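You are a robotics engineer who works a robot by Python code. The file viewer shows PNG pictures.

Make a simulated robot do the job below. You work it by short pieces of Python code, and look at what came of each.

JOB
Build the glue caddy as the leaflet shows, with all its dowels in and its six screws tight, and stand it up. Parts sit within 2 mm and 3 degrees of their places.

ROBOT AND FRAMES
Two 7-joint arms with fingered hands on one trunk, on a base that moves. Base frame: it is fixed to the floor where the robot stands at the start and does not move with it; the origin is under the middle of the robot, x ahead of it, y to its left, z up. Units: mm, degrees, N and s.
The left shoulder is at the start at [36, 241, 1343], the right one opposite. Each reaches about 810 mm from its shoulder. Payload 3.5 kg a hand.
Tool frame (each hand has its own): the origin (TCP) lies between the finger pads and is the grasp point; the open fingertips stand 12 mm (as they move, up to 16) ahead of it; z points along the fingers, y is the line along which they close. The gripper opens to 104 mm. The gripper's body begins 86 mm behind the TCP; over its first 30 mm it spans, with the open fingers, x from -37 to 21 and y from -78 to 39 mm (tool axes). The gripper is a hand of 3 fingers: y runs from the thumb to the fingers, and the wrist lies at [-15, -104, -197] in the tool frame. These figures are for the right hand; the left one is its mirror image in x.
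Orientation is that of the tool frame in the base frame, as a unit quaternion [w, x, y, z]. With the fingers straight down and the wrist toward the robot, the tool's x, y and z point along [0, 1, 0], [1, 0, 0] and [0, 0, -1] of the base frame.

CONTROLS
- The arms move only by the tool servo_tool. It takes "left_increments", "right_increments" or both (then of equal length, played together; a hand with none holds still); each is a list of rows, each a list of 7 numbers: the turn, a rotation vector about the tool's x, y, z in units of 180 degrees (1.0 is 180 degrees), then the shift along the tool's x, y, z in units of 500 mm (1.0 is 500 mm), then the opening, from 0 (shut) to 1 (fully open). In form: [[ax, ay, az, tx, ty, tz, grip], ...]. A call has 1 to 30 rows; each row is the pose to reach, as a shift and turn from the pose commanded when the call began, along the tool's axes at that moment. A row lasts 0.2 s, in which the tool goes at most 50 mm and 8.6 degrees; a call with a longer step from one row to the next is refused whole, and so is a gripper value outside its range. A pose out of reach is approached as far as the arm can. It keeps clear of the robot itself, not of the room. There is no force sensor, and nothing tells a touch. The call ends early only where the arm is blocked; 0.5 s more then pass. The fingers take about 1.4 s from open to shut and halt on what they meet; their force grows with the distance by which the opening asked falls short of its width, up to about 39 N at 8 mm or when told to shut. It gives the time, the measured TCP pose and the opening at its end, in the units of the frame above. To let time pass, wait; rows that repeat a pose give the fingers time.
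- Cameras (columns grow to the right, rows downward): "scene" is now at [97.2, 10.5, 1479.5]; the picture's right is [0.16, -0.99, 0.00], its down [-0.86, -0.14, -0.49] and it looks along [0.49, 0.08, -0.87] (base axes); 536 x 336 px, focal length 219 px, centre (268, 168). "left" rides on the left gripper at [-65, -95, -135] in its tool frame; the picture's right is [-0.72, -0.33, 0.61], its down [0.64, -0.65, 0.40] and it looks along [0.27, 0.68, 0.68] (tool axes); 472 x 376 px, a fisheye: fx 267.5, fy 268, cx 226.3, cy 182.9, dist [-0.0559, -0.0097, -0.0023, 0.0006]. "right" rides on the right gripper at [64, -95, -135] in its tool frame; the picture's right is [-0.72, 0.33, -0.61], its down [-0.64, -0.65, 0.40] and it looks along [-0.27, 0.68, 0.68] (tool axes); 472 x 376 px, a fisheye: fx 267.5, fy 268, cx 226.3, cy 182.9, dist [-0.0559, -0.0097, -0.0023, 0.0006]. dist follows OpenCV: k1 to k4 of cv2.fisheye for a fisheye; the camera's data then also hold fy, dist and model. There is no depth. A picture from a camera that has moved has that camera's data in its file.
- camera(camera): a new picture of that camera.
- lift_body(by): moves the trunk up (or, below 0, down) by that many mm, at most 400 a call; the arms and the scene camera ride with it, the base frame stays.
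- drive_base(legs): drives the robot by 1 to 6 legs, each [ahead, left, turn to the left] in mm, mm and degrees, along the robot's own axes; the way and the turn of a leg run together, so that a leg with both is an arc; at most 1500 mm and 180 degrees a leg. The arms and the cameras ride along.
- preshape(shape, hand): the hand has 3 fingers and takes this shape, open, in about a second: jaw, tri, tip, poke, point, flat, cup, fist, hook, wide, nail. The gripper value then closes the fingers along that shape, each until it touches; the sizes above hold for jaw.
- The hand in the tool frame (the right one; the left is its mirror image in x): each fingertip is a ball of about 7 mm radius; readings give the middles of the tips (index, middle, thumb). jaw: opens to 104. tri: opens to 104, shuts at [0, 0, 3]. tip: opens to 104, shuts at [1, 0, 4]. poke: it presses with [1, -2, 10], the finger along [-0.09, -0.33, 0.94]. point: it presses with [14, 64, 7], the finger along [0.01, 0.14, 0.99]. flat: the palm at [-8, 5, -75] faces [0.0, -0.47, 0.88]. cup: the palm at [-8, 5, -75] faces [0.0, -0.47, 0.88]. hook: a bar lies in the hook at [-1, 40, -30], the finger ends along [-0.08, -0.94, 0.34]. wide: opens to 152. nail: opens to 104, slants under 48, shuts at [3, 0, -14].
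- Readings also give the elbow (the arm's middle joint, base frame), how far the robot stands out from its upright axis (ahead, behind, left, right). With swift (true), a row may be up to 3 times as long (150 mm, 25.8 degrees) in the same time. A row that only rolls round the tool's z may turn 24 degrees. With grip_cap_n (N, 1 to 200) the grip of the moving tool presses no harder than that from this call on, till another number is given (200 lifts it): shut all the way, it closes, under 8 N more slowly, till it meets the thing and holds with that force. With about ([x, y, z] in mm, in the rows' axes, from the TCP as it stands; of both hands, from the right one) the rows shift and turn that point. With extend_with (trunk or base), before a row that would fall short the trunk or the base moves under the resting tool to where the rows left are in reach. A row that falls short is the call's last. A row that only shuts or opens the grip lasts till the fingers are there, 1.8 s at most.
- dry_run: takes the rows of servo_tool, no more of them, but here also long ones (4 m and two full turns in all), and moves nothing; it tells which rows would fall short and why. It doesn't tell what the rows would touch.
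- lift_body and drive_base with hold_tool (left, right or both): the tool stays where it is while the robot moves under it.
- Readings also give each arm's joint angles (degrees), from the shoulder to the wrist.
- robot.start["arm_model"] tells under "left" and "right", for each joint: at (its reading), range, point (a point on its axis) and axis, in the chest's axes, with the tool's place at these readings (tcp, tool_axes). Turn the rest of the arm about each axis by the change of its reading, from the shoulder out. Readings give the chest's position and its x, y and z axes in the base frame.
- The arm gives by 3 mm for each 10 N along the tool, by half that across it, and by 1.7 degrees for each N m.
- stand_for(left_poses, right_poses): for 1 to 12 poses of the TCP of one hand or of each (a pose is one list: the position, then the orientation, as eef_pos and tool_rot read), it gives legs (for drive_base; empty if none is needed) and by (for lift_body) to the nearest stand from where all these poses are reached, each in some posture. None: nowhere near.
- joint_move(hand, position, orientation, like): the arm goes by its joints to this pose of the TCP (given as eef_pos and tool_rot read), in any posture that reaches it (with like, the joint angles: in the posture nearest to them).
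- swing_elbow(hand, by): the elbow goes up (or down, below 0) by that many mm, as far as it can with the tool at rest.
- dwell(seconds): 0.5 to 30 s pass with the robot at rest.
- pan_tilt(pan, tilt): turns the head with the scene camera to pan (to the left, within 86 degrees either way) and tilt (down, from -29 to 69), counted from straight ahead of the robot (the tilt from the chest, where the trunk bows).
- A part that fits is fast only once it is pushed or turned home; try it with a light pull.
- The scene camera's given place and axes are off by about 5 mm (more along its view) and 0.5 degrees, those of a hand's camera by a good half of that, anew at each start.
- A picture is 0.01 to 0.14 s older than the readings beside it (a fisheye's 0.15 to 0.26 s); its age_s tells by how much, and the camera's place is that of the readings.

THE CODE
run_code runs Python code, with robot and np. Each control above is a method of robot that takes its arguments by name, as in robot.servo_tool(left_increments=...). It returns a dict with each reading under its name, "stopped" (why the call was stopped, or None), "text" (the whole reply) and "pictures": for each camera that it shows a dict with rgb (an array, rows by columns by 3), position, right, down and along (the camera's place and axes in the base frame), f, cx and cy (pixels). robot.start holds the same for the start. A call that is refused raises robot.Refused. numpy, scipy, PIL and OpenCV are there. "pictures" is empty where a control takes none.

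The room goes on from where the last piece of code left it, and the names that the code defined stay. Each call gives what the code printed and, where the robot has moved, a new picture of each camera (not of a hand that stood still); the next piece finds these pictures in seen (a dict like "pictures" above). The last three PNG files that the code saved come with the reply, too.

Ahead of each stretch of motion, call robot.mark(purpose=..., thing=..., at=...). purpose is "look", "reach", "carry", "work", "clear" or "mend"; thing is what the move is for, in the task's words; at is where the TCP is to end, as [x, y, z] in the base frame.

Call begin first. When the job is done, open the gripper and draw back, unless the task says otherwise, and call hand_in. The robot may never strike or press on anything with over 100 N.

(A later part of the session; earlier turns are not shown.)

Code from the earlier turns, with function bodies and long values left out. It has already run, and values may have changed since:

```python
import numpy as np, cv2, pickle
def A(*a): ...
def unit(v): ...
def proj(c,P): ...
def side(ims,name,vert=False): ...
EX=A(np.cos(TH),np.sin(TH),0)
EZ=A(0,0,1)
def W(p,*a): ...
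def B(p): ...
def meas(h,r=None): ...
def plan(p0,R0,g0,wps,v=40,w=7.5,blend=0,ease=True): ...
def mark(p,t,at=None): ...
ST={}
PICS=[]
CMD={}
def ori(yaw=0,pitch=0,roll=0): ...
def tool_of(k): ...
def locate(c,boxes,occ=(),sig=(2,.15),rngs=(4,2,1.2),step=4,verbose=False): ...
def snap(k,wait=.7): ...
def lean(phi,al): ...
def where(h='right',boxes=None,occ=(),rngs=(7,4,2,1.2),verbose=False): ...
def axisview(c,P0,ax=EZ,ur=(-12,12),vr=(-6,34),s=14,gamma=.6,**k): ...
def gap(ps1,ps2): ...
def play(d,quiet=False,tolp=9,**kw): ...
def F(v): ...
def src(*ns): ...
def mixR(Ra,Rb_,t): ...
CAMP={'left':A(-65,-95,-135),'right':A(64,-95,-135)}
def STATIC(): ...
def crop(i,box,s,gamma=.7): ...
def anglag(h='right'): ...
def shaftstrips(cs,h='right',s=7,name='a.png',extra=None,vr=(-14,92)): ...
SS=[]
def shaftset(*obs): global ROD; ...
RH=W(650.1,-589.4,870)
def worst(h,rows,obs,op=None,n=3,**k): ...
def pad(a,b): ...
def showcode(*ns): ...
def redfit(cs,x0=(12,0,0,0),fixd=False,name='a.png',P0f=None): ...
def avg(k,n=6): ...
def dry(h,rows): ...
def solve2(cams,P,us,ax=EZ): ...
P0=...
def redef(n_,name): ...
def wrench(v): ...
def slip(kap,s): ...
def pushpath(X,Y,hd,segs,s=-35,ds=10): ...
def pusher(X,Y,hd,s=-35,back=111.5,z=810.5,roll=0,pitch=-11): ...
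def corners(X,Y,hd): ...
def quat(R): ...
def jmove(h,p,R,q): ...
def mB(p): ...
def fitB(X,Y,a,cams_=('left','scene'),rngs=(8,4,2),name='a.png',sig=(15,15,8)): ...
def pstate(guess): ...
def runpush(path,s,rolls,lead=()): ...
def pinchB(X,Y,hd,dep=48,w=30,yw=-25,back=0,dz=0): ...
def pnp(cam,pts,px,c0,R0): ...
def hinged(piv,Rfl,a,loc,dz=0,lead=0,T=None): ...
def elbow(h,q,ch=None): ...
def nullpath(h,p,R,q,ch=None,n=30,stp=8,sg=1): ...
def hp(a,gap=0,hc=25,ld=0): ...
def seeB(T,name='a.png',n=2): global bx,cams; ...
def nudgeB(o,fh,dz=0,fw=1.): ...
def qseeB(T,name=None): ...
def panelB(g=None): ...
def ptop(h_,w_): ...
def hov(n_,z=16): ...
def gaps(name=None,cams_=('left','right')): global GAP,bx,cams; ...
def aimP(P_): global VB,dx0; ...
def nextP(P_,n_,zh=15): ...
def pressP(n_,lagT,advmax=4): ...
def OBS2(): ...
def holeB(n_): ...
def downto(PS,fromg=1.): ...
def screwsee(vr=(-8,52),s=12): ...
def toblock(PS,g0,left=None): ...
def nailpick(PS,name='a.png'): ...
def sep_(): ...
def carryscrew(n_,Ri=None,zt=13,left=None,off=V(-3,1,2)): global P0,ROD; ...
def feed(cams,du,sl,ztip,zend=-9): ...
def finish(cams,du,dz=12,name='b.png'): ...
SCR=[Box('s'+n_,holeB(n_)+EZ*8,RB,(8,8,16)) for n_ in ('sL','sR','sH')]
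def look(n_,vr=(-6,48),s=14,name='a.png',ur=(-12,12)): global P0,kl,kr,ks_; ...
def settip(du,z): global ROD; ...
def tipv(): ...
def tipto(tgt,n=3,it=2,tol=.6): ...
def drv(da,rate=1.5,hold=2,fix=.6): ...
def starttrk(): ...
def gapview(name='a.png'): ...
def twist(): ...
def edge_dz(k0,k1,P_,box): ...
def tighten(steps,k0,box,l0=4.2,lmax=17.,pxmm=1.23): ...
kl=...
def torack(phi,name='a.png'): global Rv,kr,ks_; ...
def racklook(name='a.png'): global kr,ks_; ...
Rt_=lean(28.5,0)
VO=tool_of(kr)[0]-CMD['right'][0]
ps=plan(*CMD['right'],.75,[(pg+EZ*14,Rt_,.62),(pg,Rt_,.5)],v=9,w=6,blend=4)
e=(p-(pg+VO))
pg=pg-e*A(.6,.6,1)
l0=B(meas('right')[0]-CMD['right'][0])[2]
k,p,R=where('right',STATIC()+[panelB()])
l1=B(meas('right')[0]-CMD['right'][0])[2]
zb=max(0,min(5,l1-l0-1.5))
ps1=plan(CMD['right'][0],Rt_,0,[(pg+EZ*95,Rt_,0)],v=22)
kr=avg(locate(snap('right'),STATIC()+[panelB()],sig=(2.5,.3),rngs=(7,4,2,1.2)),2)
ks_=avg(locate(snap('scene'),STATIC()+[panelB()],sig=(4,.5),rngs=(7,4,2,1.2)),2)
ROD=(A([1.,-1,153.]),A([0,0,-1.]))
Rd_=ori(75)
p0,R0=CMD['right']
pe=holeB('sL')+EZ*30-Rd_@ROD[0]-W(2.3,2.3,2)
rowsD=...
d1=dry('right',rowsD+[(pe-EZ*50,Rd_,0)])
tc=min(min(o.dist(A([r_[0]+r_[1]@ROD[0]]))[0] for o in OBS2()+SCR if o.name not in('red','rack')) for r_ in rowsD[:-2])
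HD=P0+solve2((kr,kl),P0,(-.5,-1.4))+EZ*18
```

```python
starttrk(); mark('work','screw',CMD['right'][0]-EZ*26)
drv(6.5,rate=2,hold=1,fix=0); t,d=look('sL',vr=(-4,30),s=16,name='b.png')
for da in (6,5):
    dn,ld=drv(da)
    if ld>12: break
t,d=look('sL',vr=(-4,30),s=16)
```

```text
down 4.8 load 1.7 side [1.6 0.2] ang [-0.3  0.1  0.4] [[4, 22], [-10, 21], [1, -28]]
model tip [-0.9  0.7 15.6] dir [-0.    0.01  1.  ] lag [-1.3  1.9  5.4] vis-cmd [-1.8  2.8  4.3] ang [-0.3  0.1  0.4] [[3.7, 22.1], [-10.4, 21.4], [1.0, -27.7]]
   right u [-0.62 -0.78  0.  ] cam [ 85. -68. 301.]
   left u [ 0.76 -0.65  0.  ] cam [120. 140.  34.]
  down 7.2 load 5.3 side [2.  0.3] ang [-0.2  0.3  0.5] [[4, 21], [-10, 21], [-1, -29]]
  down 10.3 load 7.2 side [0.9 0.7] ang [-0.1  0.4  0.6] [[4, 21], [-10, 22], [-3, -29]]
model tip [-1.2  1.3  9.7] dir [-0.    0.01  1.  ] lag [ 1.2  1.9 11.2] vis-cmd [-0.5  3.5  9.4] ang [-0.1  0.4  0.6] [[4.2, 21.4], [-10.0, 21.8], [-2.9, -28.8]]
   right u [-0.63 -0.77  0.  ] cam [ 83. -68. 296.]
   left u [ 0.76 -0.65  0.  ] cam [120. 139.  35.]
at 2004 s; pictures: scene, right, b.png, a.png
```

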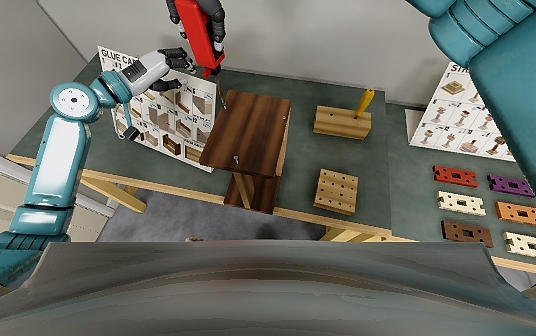

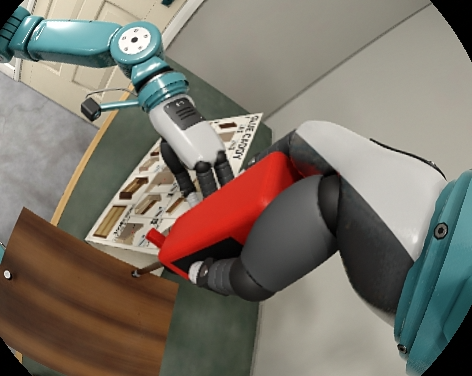

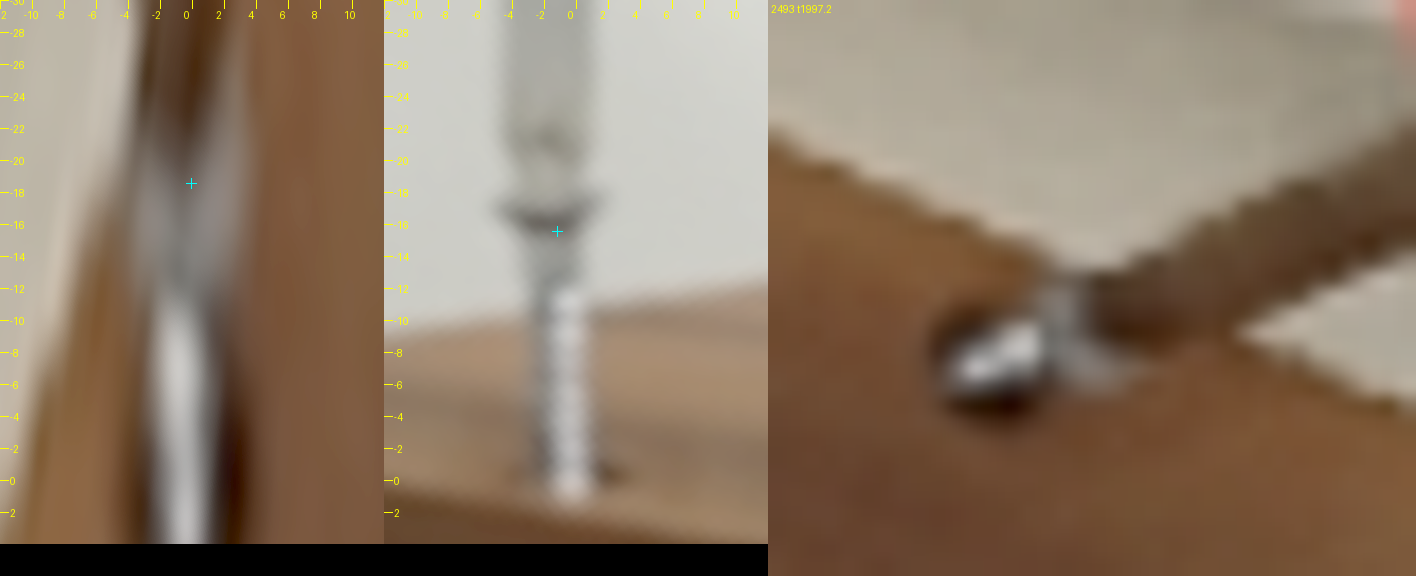

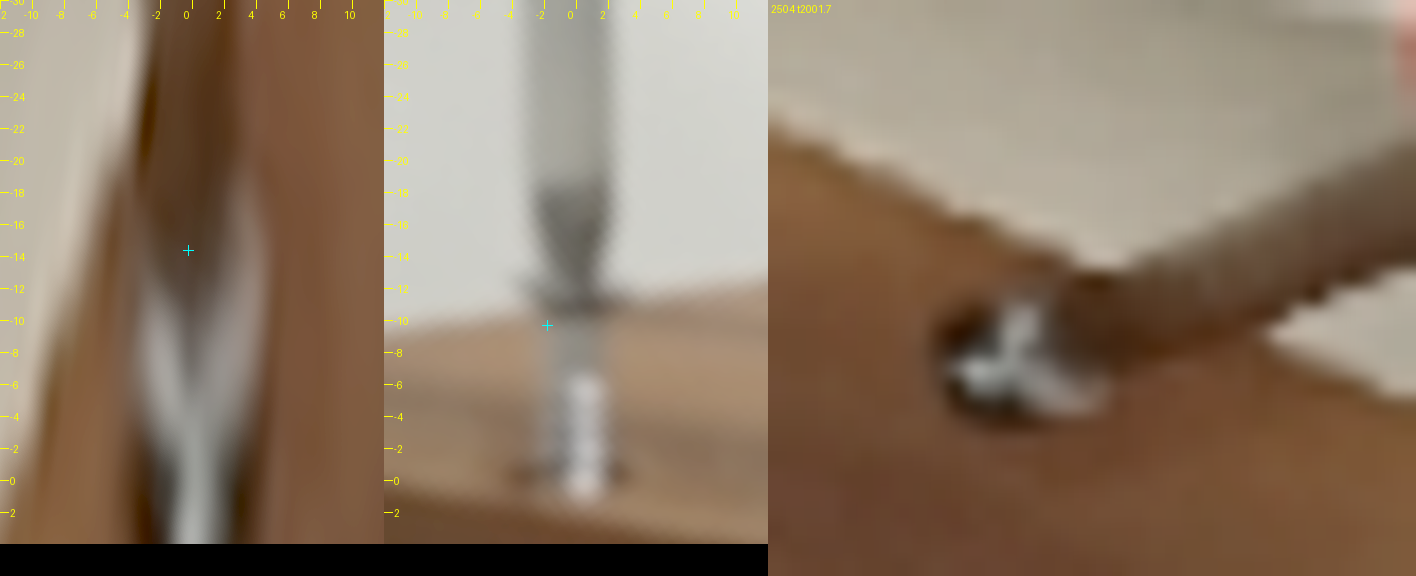

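```python
for da in (4,4,4,4):
    dn,ld=drv(da)
    if ld>12 or abs(twist()[0])>35: break
t,d=look('sL',vr=(-6,20),s=18); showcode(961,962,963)
```

```text
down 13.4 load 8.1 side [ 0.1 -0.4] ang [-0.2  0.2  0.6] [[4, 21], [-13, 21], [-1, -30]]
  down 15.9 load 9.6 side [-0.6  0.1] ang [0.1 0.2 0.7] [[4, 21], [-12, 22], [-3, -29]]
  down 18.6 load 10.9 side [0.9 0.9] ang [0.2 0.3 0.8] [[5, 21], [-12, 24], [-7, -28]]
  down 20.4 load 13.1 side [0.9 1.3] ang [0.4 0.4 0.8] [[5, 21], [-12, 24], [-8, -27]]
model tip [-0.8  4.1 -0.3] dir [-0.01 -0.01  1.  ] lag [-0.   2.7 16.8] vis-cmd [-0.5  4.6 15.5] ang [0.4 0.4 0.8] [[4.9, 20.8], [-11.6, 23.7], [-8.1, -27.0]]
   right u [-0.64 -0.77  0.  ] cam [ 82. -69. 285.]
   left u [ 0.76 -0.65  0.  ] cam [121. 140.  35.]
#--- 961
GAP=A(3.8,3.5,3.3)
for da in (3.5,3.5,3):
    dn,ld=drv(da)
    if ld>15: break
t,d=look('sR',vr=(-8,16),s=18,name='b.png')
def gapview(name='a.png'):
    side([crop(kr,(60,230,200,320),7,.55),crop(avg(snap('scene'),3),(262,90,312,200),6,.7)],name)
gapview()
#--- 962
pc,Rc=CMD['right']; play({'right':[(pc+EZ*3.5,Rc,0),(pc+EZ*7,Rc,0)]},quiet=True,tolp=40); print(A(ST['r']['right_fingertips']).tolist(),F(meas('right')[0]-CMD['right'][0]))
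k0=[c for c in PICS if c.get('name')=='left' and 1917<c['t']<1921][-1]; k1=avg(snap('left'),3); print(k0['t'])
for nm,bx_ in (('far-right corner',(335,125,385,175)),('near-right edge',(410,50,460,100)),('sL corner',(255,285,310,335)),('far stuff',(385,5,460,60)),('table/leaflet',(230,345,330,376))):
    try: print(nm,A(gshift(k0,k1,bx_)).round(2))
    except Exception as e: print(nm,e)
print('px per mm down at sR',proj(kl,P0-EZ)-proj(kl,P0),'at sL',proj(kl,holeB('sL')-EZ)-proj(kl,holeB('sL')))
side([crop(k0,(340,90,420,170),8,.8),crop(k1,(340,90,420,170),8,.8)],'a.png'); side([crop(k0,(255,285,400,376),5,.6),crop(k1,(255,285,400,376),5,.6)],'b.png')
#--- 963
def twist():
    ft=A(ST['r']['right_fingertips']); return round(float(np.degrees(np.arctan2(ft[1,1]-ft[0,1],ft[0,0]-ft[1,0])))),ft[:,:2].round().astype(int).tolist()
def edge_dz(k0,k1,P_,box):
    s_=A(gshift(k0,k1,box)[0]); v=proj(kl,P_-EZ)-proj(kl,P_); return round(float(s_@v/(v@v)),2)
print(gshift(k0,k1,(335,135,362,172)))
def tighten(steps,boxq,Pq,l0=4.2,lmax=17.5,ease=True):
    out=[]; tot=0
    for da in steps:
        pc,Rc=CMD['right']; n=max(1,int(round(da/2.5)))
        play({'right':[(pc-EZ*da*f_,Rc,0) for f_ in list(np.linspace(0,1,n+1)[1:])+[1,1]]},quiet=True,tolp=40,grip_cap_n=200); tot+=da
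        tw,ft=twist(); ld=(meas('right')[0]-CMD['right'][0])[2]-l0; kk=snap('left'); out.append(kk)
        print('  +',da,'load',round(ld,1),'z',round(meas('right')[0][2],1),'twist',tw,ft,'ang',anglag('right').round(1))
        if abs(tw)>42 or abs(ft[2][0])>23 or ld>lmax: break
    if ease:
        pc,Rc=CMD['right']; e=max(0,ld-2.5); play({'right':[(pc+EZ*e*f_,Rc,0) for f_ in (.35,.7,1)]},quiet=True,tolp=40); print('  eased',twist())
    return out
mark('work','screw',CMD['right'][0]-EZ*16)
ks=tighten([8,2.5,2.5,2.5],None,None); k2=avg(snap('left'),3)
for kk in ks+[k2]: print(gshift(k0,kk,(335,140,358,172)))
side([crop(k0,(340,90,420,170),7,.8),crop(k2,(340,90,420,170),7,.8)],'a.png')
at 2017 s; pictures: scene, right, a.png
```

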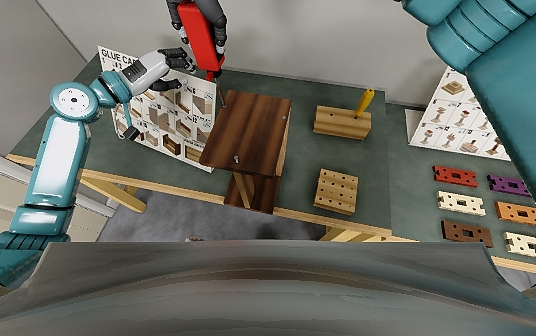

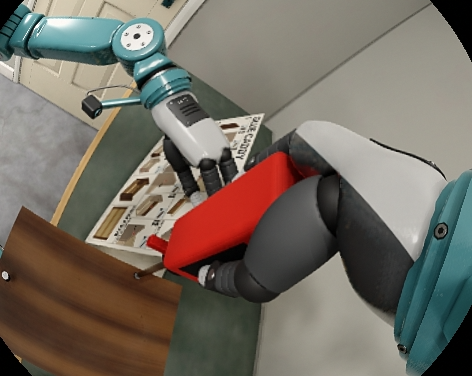

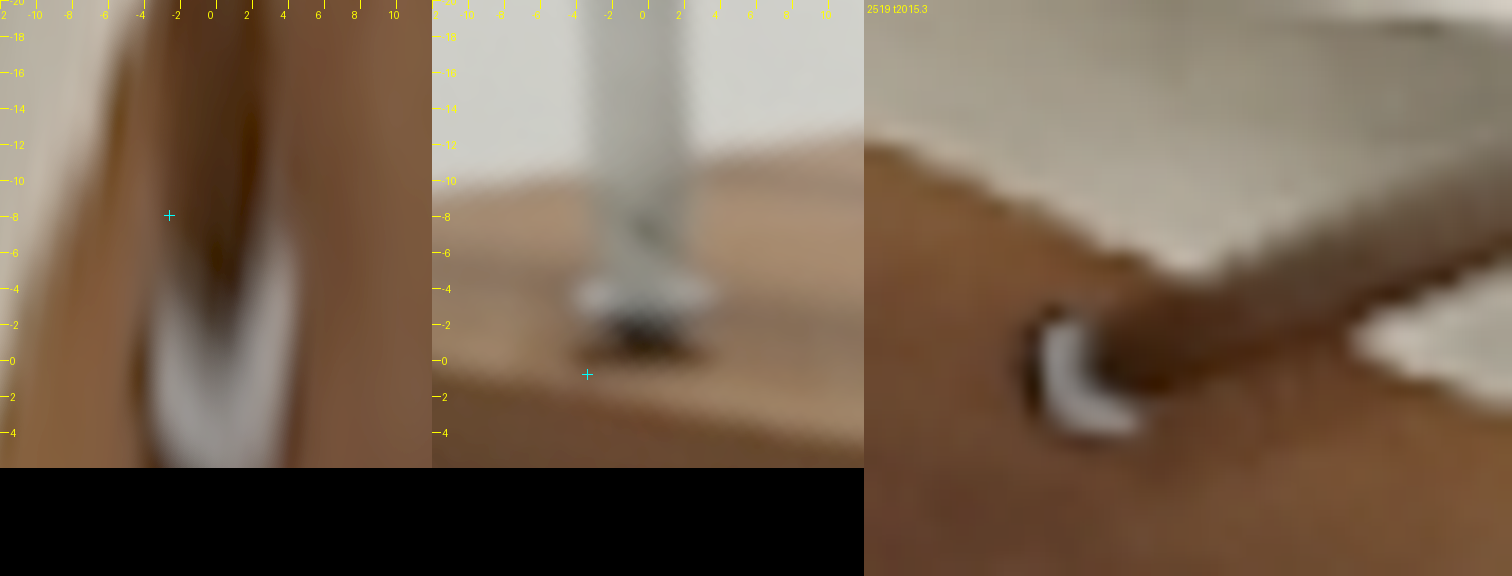

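```python
kl0=kl
def sameL(k):
    k=dict(k)
    for f_ in ('position','right','down','along'): k[f_]=kl0[f_]
    return k
def hv(k,vr=(-5,14),s=14): return axisview(sameL(k),P0,EZ,ur=(-9,9),vr=vr,s=s,pts=[])[0]
ims=[hv(snap('left'))]; print('load',(meas('right')[0]-CMD['right'][0])[2]-3.7,twist())
for da in (2.5,2.5,2.5):
    pc,Rc=CMD['right']; play({'right':[(pc-EZ*da,Rc,0)]*3},quiet=True,tolp=40,grip_cap_n=200)
    ld=(meas('right')[0]-CMD['right'][0])[2]-3.7; ims.append(hv(snap('left'))); print(round(ld,1),round(meas('right')[0][2],1),twist(),anglag('right').round(1),ST['r']['t'])
    if ld>16 or abs(twist()[0])>40: break
pc,Rc=CMD['right']; e=max(0,ld-3); play({'right':[(pc+EZ*e*f_,Rc,0) for f_ in (.35,.7,1)]},quiet=True,tolp=40); ims.append(hv(avg(snap('left'),3)))
side(ims,'a.png')
```

```text
load 13.095567300361655 (10, [[5, 21], [-12, 24], [-8, -27]])
11.8 1235.8 (13, [[5, 21], [-11, 24], [-8, -27]]) [0.7 0.4 0.9] 2017.7
14.6 1236.1 (13, [[5, 21], [-11, 24], [-10, -28]]) [0.8 0.3 1. ] 2019.1
15.0 1234.0 (15, [[5, 21], [-10, 25], [-10, -26]]) [0.8 0.4 1. ] 2020.5
at 2022 s; pictures: scene, right, a.png
```

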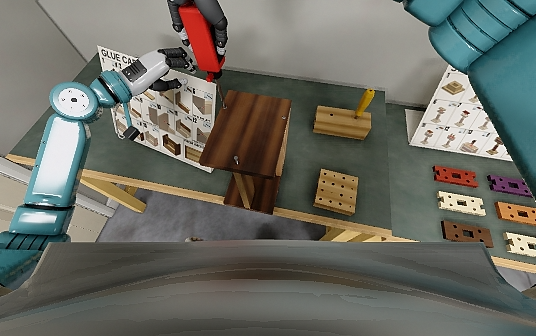

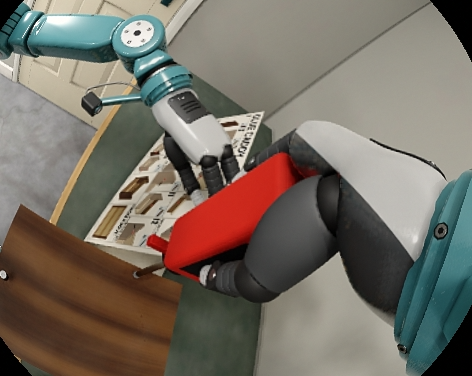

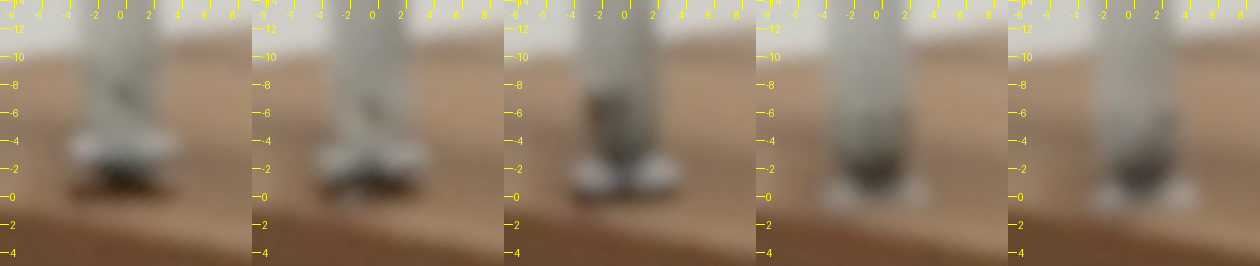

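```python
def hv2(k): return axisview(sameL(k),P0,EZ,ur=(-12,12),vr=(-30,10),s=12,pts=[])[0]
ims=[hv2(avg(snap('left'),2))]; ld=(meas('right')[0]-CMD['right'][0])[2]-3.7; print('load',ld)
mark('work','screw',CMD['right'][0]-EZ*18)
for da in (12,2,2,2,2):
    pc,Rc=CMD['right']; n=max(1,int(round(da/3))); play({'right':[(pc-EZ*da*f_,Rc,0) for f_ in list(np.linspace(0,1,n+1)[1:])+[1,1]]},quiet=True,tolp=40,grip_cap_n=200)
    ld=(meas('right')[0]-CMD['right'][0])[2]-3.7; ims.append(hv2(snap('left'))); print(round(ld,1),round(meas('right')[0][2],1),twist(),anglag('right').round(1),ST['r']['t'])
    if ld>18.5 or abs(twist()[0])>42: break
pc,Rc=CMD['right']; e=max(0,ld-3); play({'right':[(pc+EZ*e*f_,Rc,0) for f_ in (.35,.7,1)]},quiet=True,tolp=40); ims.append(hv2(avg(snap('left'),3)))
side(ims,'b.png'); print(twist()); gaps(); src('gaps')
```

```text
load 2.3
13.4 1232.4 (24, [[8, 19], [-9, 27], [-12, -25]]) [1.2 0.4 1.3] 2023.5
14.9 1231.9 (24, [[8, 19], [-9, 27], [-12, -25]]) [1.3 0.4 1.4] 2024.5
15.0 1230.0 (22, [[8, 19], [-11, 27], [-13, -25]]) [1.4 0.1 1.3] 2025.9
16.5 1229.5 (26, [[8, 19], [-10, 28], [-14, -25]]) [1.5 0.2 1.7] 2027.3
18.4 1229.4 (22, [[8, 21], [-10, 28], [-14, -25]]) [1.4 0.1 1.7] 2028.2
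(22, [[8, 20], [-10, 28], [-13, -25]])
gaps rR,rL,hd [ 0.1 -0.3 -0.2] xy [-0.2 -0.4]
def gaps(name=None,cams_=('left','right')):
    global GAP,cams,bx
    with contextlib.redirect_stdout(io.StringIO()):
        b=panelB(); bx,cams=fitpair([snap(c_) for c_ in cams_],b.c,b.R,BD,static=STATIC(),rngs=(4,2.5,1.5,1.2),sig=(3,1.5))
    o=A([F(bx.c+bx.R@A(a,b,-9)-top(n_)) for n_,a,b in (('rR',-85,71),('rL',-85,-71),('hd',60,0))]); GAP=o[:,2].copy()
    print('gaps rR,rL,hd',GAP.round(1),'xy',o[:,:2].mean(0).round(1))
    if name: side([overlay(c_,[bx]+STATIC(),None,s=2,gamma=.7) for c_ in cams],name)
at 2029 s; pictures: scene
```

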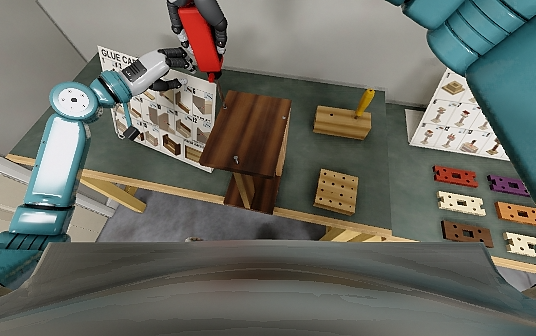

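```python
side([np.asarray(i_)[:, 30:-30] if not hasattr(i_,'crop') else i_.crop((30,0,i_.size[0]-30,i_.size[1])) for i_ in ims],'b.png')
ksL=[c for c in PICS if c.get('name')=='left' and c['t']>2016]; uv=proj(kl0,P0+EZ*12)
seenT={}
for c in ksL: seenT.setdefault(round(c['t'],1),c)
side([crop(c,(int(uv[0]-16),int(uv[1]-24),int(uv[0]+16),int(uv[1]+24)),5,1.) for c in list(seenT.values())[-11:]],'a.png'); print(list(seenT))
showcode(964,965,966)
```

```text
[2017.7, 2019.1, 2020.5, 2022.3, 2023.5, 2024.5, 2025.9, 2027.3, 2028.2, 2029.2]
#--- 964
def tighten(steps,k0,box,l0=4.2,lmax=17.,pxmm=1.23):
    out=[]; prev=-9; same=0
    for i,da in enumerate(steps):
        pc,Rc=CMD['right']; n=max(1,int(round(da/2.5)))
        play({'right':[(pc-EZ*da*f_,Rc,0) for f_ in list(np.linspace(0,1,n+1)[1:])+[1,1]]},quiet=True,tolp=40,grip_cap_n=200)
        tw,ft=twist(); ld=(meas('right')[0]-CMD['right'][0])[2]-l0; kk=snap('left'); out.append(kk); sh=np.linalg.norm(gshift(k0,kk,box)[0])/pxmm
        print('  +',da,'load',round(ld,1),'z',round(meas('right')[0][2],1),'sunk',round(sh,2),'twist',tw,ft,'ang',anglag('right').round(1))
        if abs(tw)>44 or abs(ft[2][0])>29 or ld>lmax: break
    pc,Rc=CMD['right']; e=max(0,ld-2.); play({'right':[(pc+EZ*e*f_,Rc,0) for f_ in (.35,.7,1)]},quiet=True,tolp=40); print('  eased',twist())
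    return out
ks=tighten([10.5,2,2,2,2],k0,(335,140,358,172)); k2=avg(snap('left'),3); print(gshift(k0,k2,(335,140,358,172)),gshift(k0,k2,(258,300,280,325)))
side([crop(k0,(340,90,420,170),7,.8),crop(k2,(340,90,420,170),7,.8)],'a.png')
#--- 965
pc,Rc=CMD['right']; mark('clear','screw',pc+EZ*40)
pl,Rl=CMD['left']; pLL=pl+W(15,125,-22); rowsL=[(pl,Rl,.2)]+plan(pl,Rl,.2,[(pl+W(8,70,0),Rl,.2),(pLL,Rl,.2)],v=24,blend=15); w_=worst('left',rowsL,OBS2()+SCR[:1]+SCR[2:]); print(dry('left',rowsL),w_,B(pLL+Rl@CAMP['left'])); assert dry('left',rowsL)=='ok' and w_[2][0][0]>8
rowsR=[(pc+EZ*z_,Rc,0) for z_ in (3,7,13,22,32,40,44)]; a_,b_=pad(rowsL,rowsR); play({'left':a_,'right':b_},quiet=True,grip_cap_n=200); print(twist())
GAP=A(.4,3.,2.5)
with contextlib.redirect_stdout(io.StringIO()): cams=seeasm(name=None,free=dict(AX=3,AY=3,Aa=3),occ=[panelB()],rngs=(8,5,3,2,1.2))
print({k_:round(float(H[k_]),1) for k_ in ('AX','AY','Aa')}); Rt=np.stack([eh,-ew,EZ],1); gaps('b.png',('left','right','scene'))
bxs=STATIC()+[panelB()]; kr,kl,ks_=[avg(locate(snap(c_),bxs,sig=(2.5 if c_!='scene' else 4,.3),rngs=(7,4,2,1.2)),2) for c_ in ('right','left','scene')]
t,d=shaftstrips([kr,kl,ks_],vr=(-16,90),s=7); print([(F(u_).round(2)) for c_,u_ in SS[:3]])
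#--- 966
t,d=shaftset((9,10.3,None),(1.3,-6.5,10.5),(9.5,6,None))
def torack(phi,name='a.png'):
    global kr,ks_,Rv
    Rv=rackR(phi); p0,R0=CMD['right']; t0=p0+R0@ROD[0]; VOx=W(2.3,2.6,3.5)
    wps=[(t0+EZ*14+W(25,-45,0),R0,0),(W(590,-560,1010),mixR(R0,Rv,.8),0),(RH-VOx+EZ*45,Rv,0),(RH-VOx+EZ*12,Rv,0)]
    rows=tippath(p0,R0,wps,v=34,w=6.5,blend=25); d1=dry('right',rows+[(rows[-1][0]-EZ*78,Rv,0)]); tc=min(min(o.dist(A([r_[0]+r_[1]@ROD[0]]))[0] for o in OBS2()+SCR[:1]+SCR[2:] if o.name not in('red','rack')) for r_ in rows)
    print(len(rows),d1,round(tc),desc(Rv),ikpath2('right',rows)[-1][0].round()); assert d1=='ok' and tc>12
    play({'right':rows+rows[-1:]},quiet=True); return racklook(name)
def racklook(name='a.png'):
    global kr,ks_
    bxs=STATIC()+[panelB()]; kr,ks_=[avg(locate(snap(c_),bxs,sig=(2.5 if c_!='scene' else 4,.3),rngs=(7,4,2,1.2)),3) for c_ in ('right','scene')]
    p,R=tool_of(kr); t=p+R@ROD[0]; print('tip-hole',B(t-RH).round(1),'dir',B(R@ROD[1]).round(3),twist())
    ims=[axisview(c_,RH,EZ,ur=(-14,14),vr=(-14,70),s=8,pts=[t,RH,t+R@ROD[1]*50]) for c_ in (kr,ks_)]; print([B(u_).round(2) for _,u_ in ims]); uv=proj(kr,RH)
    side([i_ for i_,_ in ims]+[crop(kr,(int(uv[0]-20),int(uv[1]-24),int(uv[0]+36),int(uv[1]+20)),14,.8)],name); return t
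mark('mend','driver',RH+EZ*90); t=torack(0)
at 2029 s; pictures: b.png, a.png
```

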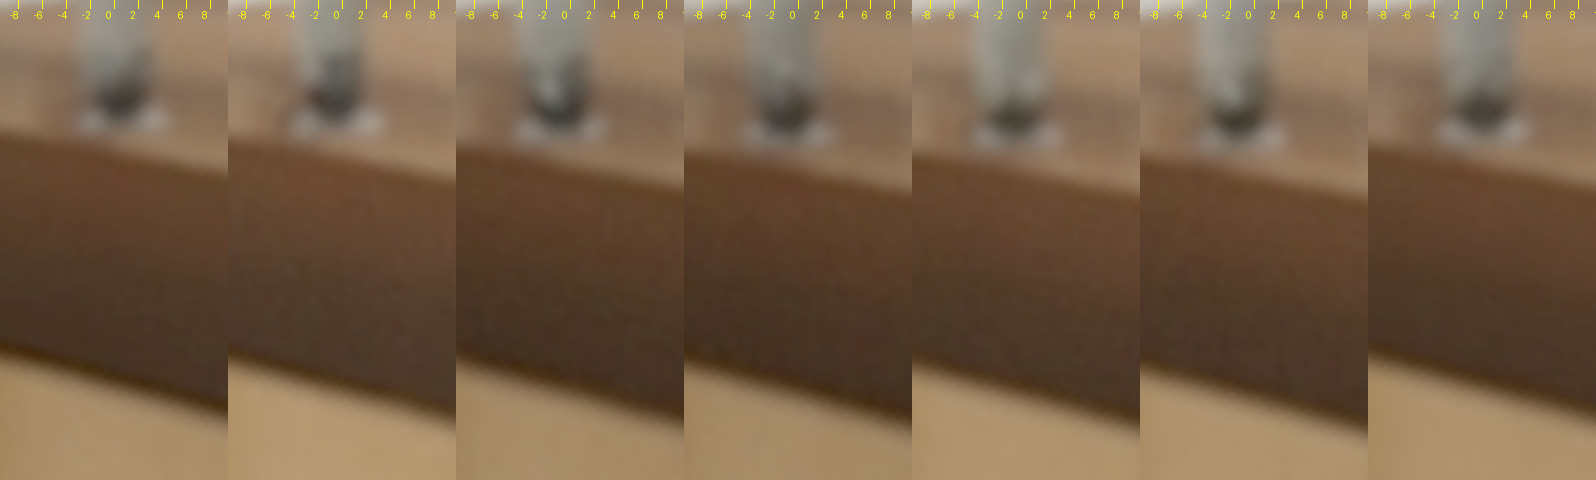

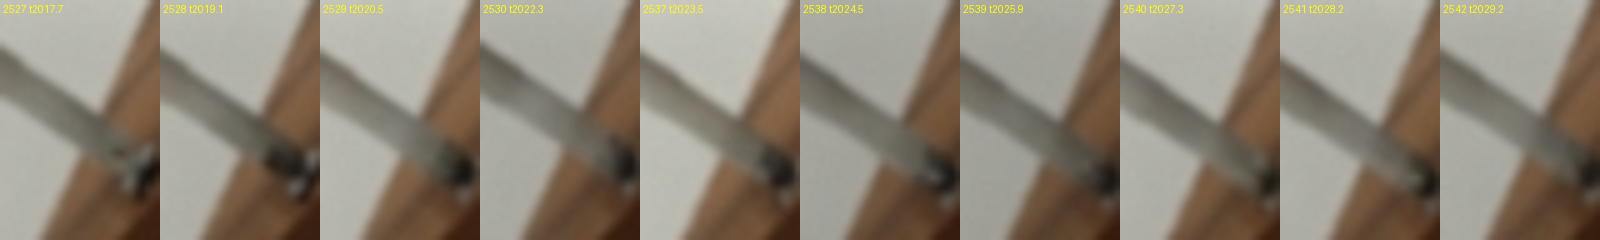

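```python
def hv3(k): return axisview(sameL(k),P0,EZ,ur=(-6,6),vr=(-4,12),s=13,pts=[])[0]
ld=(meas('right')[0]-CMD['right'][0])[2]-3.7; print('load',ld,anglag('right').round(2)); fr=[snap('left')]; 
mark('work','screw',CMD['right'][0]-EZ*17)
pc,Rc=CMD['right']; da=18.5-ld; play({'right':[(pc-EZ*da*f_,Rc,0) for f_ in (.3,.55,.75,.9,1,1)]},quiet=True,tolp=40,grip_cap_n=200)
for i in range(8):
    ld=(meas('right')[0]-CMD['right'][0])[2]-3.7; fr.append(snap('left')); print(round(ld,1),round(meas('right')[0][2],1),twist(),anglag('right').round(2),ST['r']['t'])
    if abs(twist()[0])>42 or i==7: break
    pc,Rc=CMD['right']; play({'right':[(pc-EZ*(np.clip(19-ld,0,1.5) if i<5 else 0),Rc,0)]},quiet=True,tolp=40)
pc,Rc=CMD['right']; e=max(0,ld-3); play({'right':[(pc+EZ*e*f_,Rc,0) for f_ in (.35,.7,1)]},quiet=True,tolp=40); fr.append(avg(snap('left'),3))
side([hv3(k) for k in fr],'a.png'); print(anglag('right').round(2),twist())
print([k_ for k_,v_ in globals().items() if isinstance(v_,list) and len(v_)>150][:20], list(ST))
```

```text
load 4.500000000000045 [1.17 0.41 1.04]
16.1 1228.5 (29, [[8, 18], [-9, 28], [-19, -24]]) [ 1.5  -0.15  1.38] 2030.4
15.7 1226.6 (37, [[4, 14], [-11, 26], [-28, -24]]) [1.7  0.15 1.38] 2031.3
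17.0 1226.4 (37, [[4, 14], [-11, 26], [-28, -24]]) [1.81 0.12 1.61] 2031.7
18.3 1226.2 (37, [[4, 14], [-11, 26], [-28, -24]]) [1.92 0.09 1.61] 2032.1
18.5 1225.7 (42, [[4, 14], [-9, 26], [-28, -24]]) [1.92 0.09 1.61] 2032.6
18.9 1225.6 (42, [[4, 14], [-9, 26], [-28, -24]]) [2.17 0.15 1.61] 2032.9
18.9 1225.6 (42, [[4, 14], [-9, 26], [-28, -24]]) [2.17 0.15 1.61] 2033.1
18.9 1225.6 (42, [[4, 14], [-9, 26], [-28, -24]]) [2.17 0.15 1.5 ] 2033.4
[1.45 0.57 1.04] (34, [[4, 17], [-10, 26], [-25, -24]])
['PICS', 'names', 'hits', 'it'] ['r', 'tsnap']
at 2034 s; pictures: scene, a.png
```

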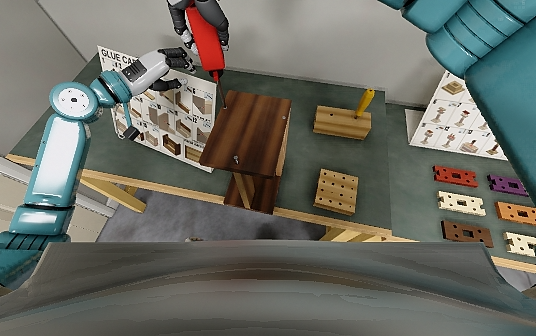

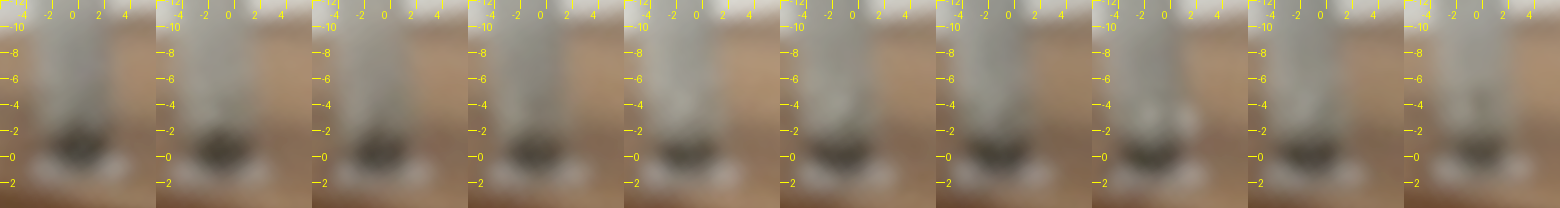

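```python
k,p,R=where('right',STATIC()+[panelB()]); ROD=(R.T@(P0-EZ*3.2-p),A(-.05,.05,-1.)/np.linalg.norm([.05,.05,1])); print('ROD guess',ROD[0].round(1))
pc,Rc=CMD['right']; mark('clear','screw',pc+EZ*44)
pl,Rl=CMD['left']; pLH=pl+W(-110,-12,4); rowsL=[(pl,Rl,.2)]*2+plan(pl,Rl,.2,[(pl+W(-50,0,8),Rl,.2),(pLH,Rl,.2)],v=22,blend=15); w_=worst('left',rowsL,OBS2()+SCR[2:]); print(dry('left',rowsL),w_,B(pLH+Rl@CAMP['left'])); assert dry('left',rowsL)=='ok' and w_[2][0][0]>6
rowsR=[(pc+EZ*z_,Rc,0) for z_ in (3,7,13,22,32,40,44)]; a_,b_=pad(rowsL,rowsR); play({'left':a_,'right':b_},quiet=True,grip_cap_n=200); print(twist())
gaps(None,('left','right','scene'))
bxs=STATIC()+[panelB()]; kr,kl,ks_=[avg(locate(snap(c_),bxs,sig=(2.5 if c_!='scene' else 4,.3),rngs=(7,4,2,1.2)),2) for c_ in ('right','left','scene')]
t,d=shaftstrips([kr,kl,ks_],vr=(-16,90),s=7); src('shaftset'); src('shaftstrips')
```

```text
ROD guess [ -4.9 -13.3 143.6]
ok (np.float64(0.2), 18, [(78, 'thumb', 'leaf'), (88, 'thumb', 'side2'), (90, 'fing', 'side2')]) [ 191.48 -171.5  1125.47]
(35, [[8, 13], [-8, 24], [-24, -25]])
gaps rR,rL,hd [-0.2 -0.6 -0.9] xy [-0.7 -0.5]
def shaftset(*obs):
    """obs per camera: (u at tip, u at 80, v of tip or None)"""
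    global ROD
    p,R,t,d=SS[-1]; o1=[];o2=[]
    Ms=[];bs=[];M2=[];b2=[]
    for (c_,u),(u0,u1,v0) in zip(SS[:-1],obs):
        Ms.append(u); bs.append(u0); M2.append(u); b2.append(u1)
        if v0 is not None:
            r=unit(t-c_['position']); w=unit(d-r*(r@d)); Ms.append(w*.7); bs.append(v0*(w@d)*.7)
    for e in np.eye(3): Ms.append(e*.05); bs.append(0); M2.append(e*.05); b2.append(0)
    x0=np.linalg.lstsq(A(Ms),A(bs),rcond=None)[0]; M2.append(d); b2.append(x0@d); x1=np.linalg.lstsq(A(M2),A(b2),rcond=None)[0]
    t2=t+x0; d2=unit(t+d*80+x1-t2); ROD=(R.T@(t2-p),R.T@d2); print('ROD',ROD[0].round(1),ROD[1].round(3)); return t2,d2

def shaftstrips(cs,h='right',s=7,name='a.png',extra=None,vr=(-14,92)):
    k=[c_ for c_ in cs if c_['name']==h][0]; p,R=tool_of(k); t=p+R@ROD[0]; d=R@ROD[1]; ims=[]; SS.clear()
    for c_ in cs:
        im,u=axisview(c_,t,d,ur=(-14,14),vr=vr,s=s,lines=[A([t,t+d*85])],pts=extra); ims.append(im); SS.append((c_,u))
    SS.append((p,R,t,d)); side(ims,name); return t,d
at 2037 s; pictures: scene, right, left, a.png
```

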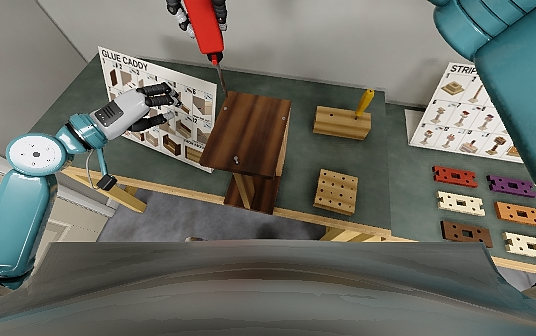

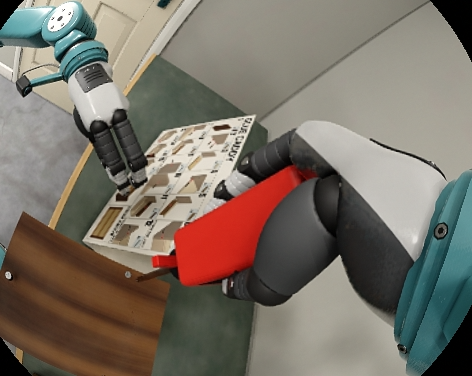

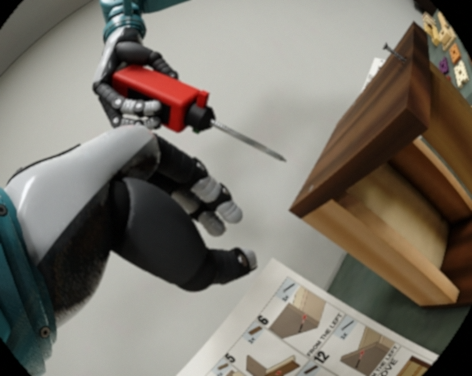

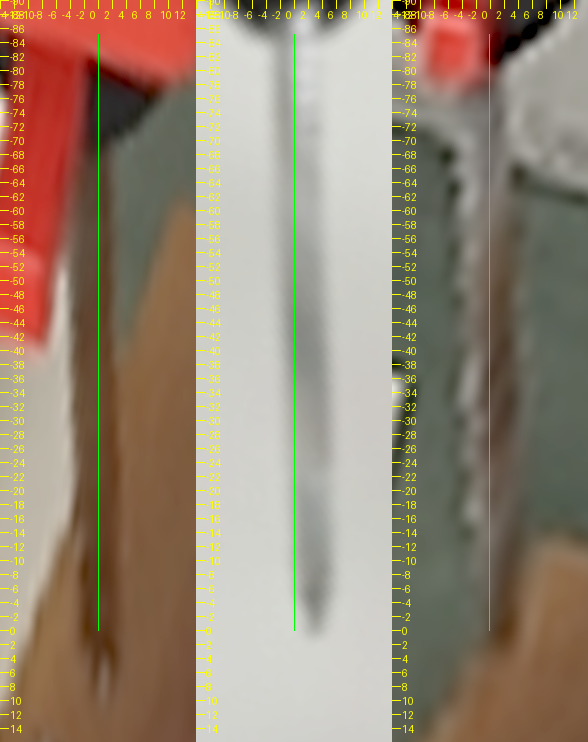

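```python
t,d=shaftset((.6,-.6,None),(2.9,.3,-.5),(1.2,-.7,None)); SCR=[SCR[2]]*3
mark('mend','driver',RH+EZ*90); t=torack(0)
```

```text
ROD [ -3.5 -16.  143.9] [-0.06  0.08 -0.99]
18 ok 15 y az 0 el 5 | z az -34 tilt 6 [ 62.  28. -64.  75.  26. -70.  57.]
tip-hole [ 2.1 -3.9 11.3] dir [0. 0. 1.] (35, [[8, 13], [-8, 24], [-24, -25]])
[array([-0.64, -0.77,  0.  ]), array([-0.19, -0.98,  0.  ])]
at 2041 s; pictures: scene, right, a.png
```

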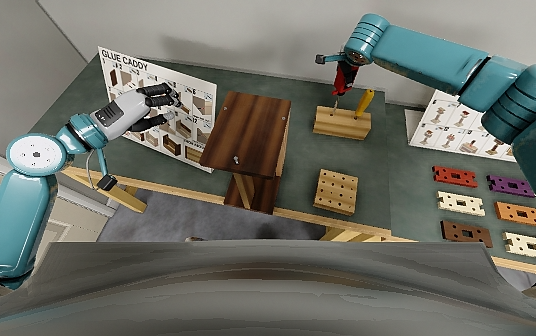

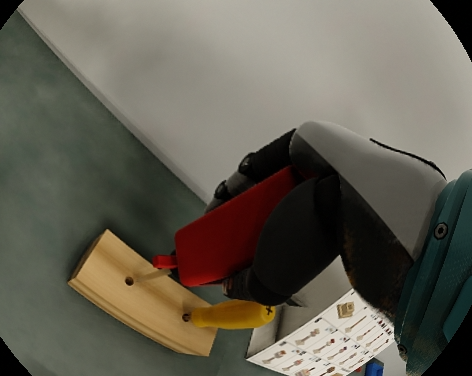

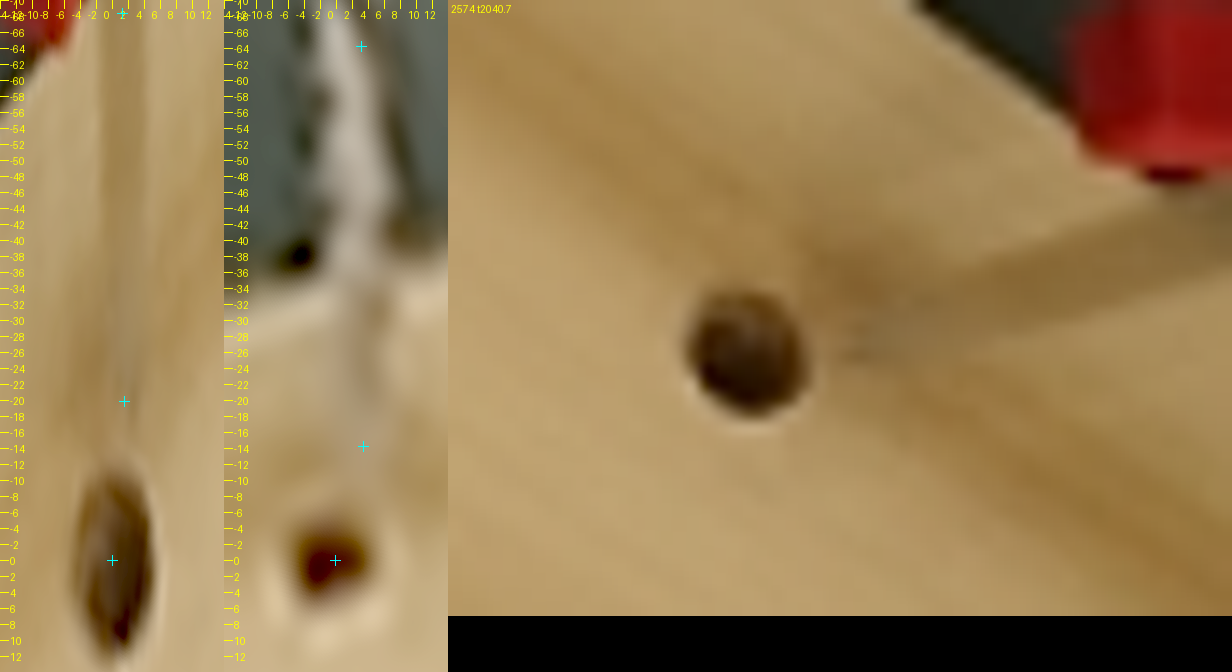

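```python
def rackin(off=(-.7,.4)):
    tipto(RH+W(*off,0)-W(0,0,0)+EZ*7,n=2,it=2,tol=1.2)
    p0,R0=CMD['right']; l0=B(meas('right')[0]-p0)[2]
    play({'right':[(p0-EZ*z,R0,0) for z in (5,11,18,25)]},quiet=True,grip_cap_n=20)
    lag=B(meas('right')[0]-CMD['right'][0]); print('lag',l0.round(1),lag.round(1),twist()); assert lag[2]<8
    play({'right':[(p0-EZ*z,R0,0) for z in (37,49,59,66,69)]},quiet=True)
    lag=B(meas('right')[0]-CMD['right'][0]); k,p,R=where('right',STATIC()+[panelB()]); tz=B(p+R@ROD[0]); print('lag',lag.round(1),twist(),'tip',tz.round(1)); assert lag[2]<10 and tz[2]<817
def rackopen(az=18):
    global kr,ks_
    p0,R0=CMD['right']; mark('clear','driver',p0+EZ*30)
    Rt_=lean(az,0); pup=W(650.3,-588,958)+EZ*32-W(2,2,3.5)
    rows=[(p0-EZ*2,R0,0),(p0-EZ*2,R0,.4),(p0-EZ*2,R0,.55),(p0-EZ*2,R0,.68)]+plan(p0-EZ*2,R0,.68,[(pup,Rt_,.75)],v=12,w=6)
    assert dry('right',rows)=='ok'
    play({'right':rows},quiet=True,grip_cap_n=20)
    kr=avg(locate(snap('right'),STATIC()+[panelB()],sig=(2.5,.3),rngs=(7,4,2,1.2)),3); ks_=avg(locate(snap('scene'),STATIC()+[panelB()],sig=(4,.5),rngs=(7,4,2,1.2)),3)
    v=redfit([kr,ks_],(az+12,0,0,0),name='b.png'); print(v); return v
rackin(); v=rackopen()
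```

```text
tip err [ 0.1 -0.1  0.3]
LAG right [ 3.19  3.11 20.42] t: 2042.8
lag 2.8 [ 3.2  3.1 20.4] (23, [[7, 16], [-10, 23], [-20, -28]])
Traceback (most recent call last):
  File "code981", line 17, in <module>
    rackin(); v=rackopen()
    ~~~~~~^^
  File "code981", line 5, in rackin
    lag=B(meas('right')[0]-CMD['right'][0]); print('lag',l0.round(1),lag.round(1),twist()); assert lag[2]<8
                                                                                                   ^^^^^^^^
AssertionError
at 2043 s; pictures: scene, right
```

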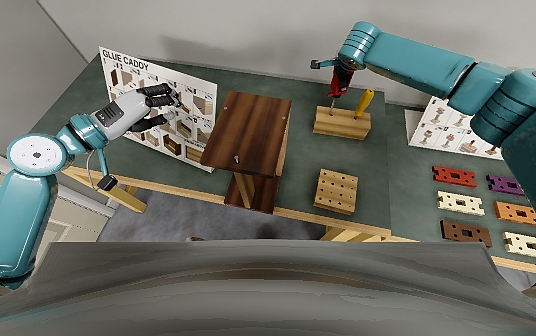

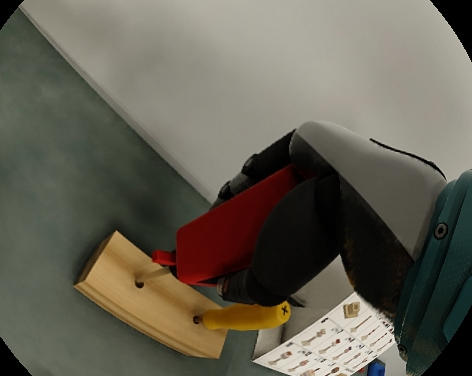

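```python
k0r,k0s=snap('right'),snap('scene')
p0,R0=CMD['right']; mark('mend','driver',p0+EZ*25); play({'right':[(p0+EZ*z,R0,0) for z in (9,18,24,25,25)]},quiet=True,tolp=40,grip_cap_n=20)
t=racklook('a.png')
a_=locate(k0r,STATIC()+[panelB()],sig=(2.5,.3),rngs=(7,4,2,1.2)); b_=locate(k0s,STATIC()+[panelB()],sig=(4,.3),rngs=(7,4,2,1.2)); uv=proj(a_,RH); uv2=proj(b_,RH)
side([axisview(c_,RH,EZ,ur=(-14,14),vr=(-14,70),s=8,pts=[RH])[0] for c_ in (a_,b_)]+[crop(a_,(int(uv[0]-20),int(uv[1]-24),int(uv[0]+36),int(uv[1]+20)),14,.8)],'b.png')
```

```text
tip-hole [-1.   2.2  5.2] dir [0.01 0.   1.  ] (14, [[7, 19], [-11, 23], [-11, -29]])
[array([-0.66, -0.75,  0.  ]), array([-0.19, -0.98,  0.  ])]
at 2046 s; pictures: scene, right, a.png, b.png
```

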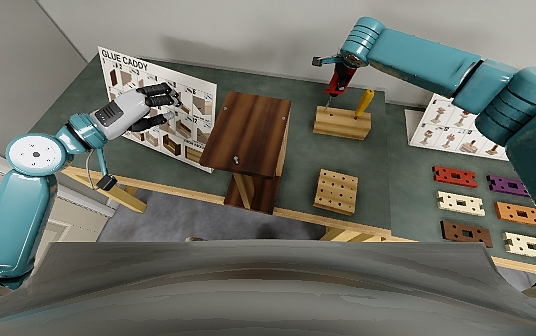

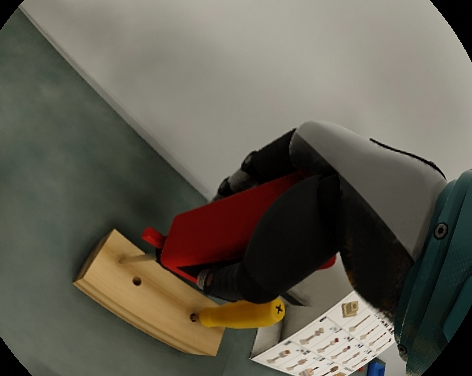

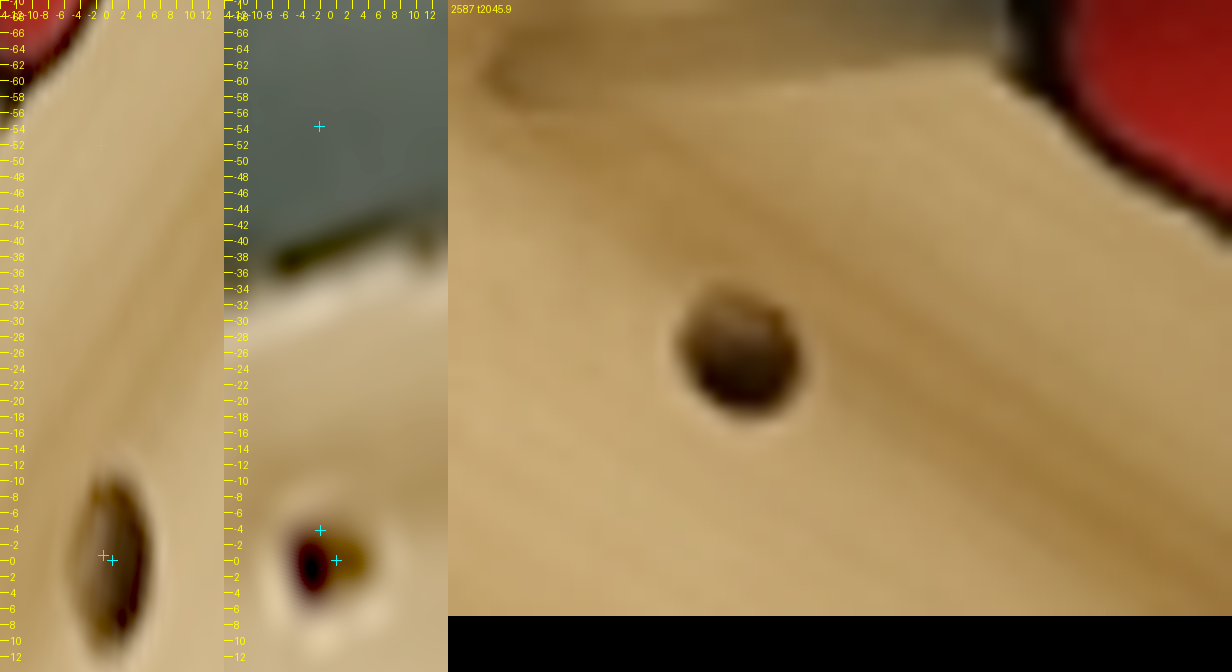

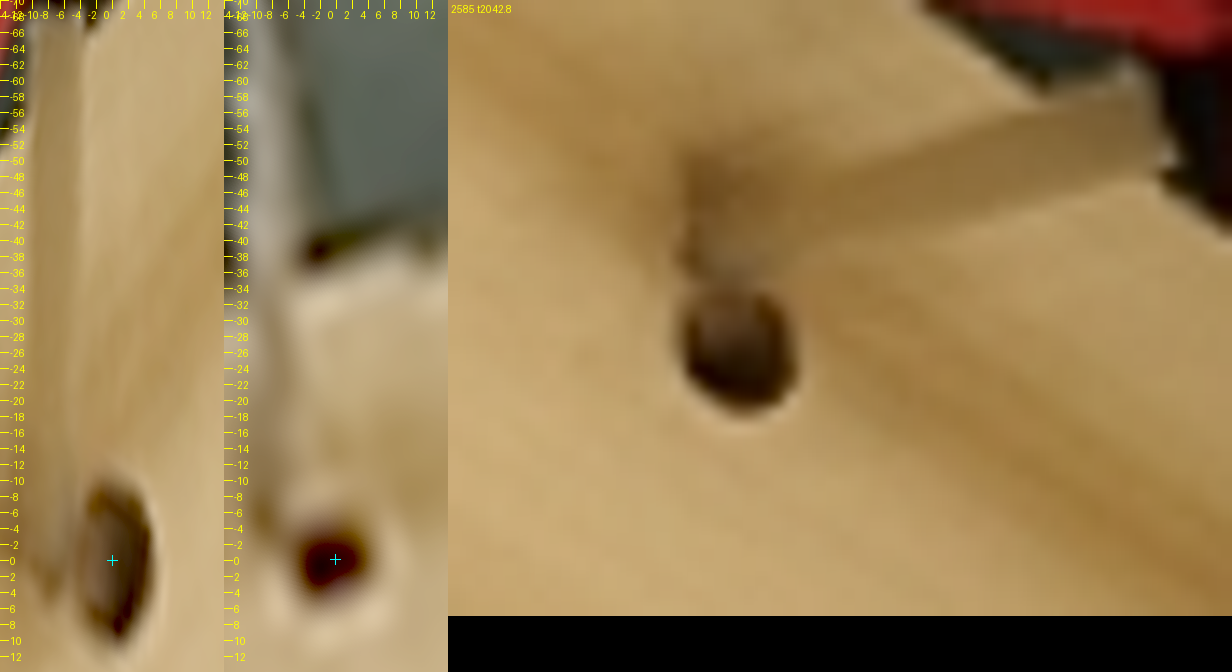

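```python
print(twist(),ST['r']['right_opening'],ST['r']['right_fingertips'])
bxs=STATIC()+[panelB()]; kr,ks_=[avg(locate(snap(c_),bxs,sig=(2.5 if c_!='scene' else 4,.3),rngs=(7,4,2,1.2)),4) for c_ in ('right','scene')]
p,R=tool_of(kr); t_=RH+W(0,26,5); bt=p+R@A(0,0,0); ROD=(R.T@(t_-p),R.T@unit(bt-t_)); print(ROD)
t=p+R@ROD[0]; d=R@ROD[1]; ims=[]; SS.clear()
for c_ in (kr,ks_):
    im,u=axisview(c_,t,d,ur=(-20,20),vr=(-20,100),s=7,lines=[A([t,t+d*85])]); ims.append(im); SS.append((c_,u)); print(B(u).round(2))
SS.append((p,R,t,d)); side(ims+[crop(ks_,(305,45,385,140),8,.8)],'a.png'); side([crop(kr,(90,150,350,330),5,.7)],'b.png')
```

```text
(14, [[7, 19], [-11, 23], [-11, -29]]) 30.5 [[6.8, 18.7, 3.9], [-10.9, 23.1, 4.6], [-11.1, -29.2, 1.5]]
(array([ 20.26, -15.12, 142.86]), array([-0.14,  0.1 , -0.98]))
[-0.61 -0.79 -0.05]
[-0.22 -0.97 -0.08]
at 2046 s; pictures: a.png, b.png
```

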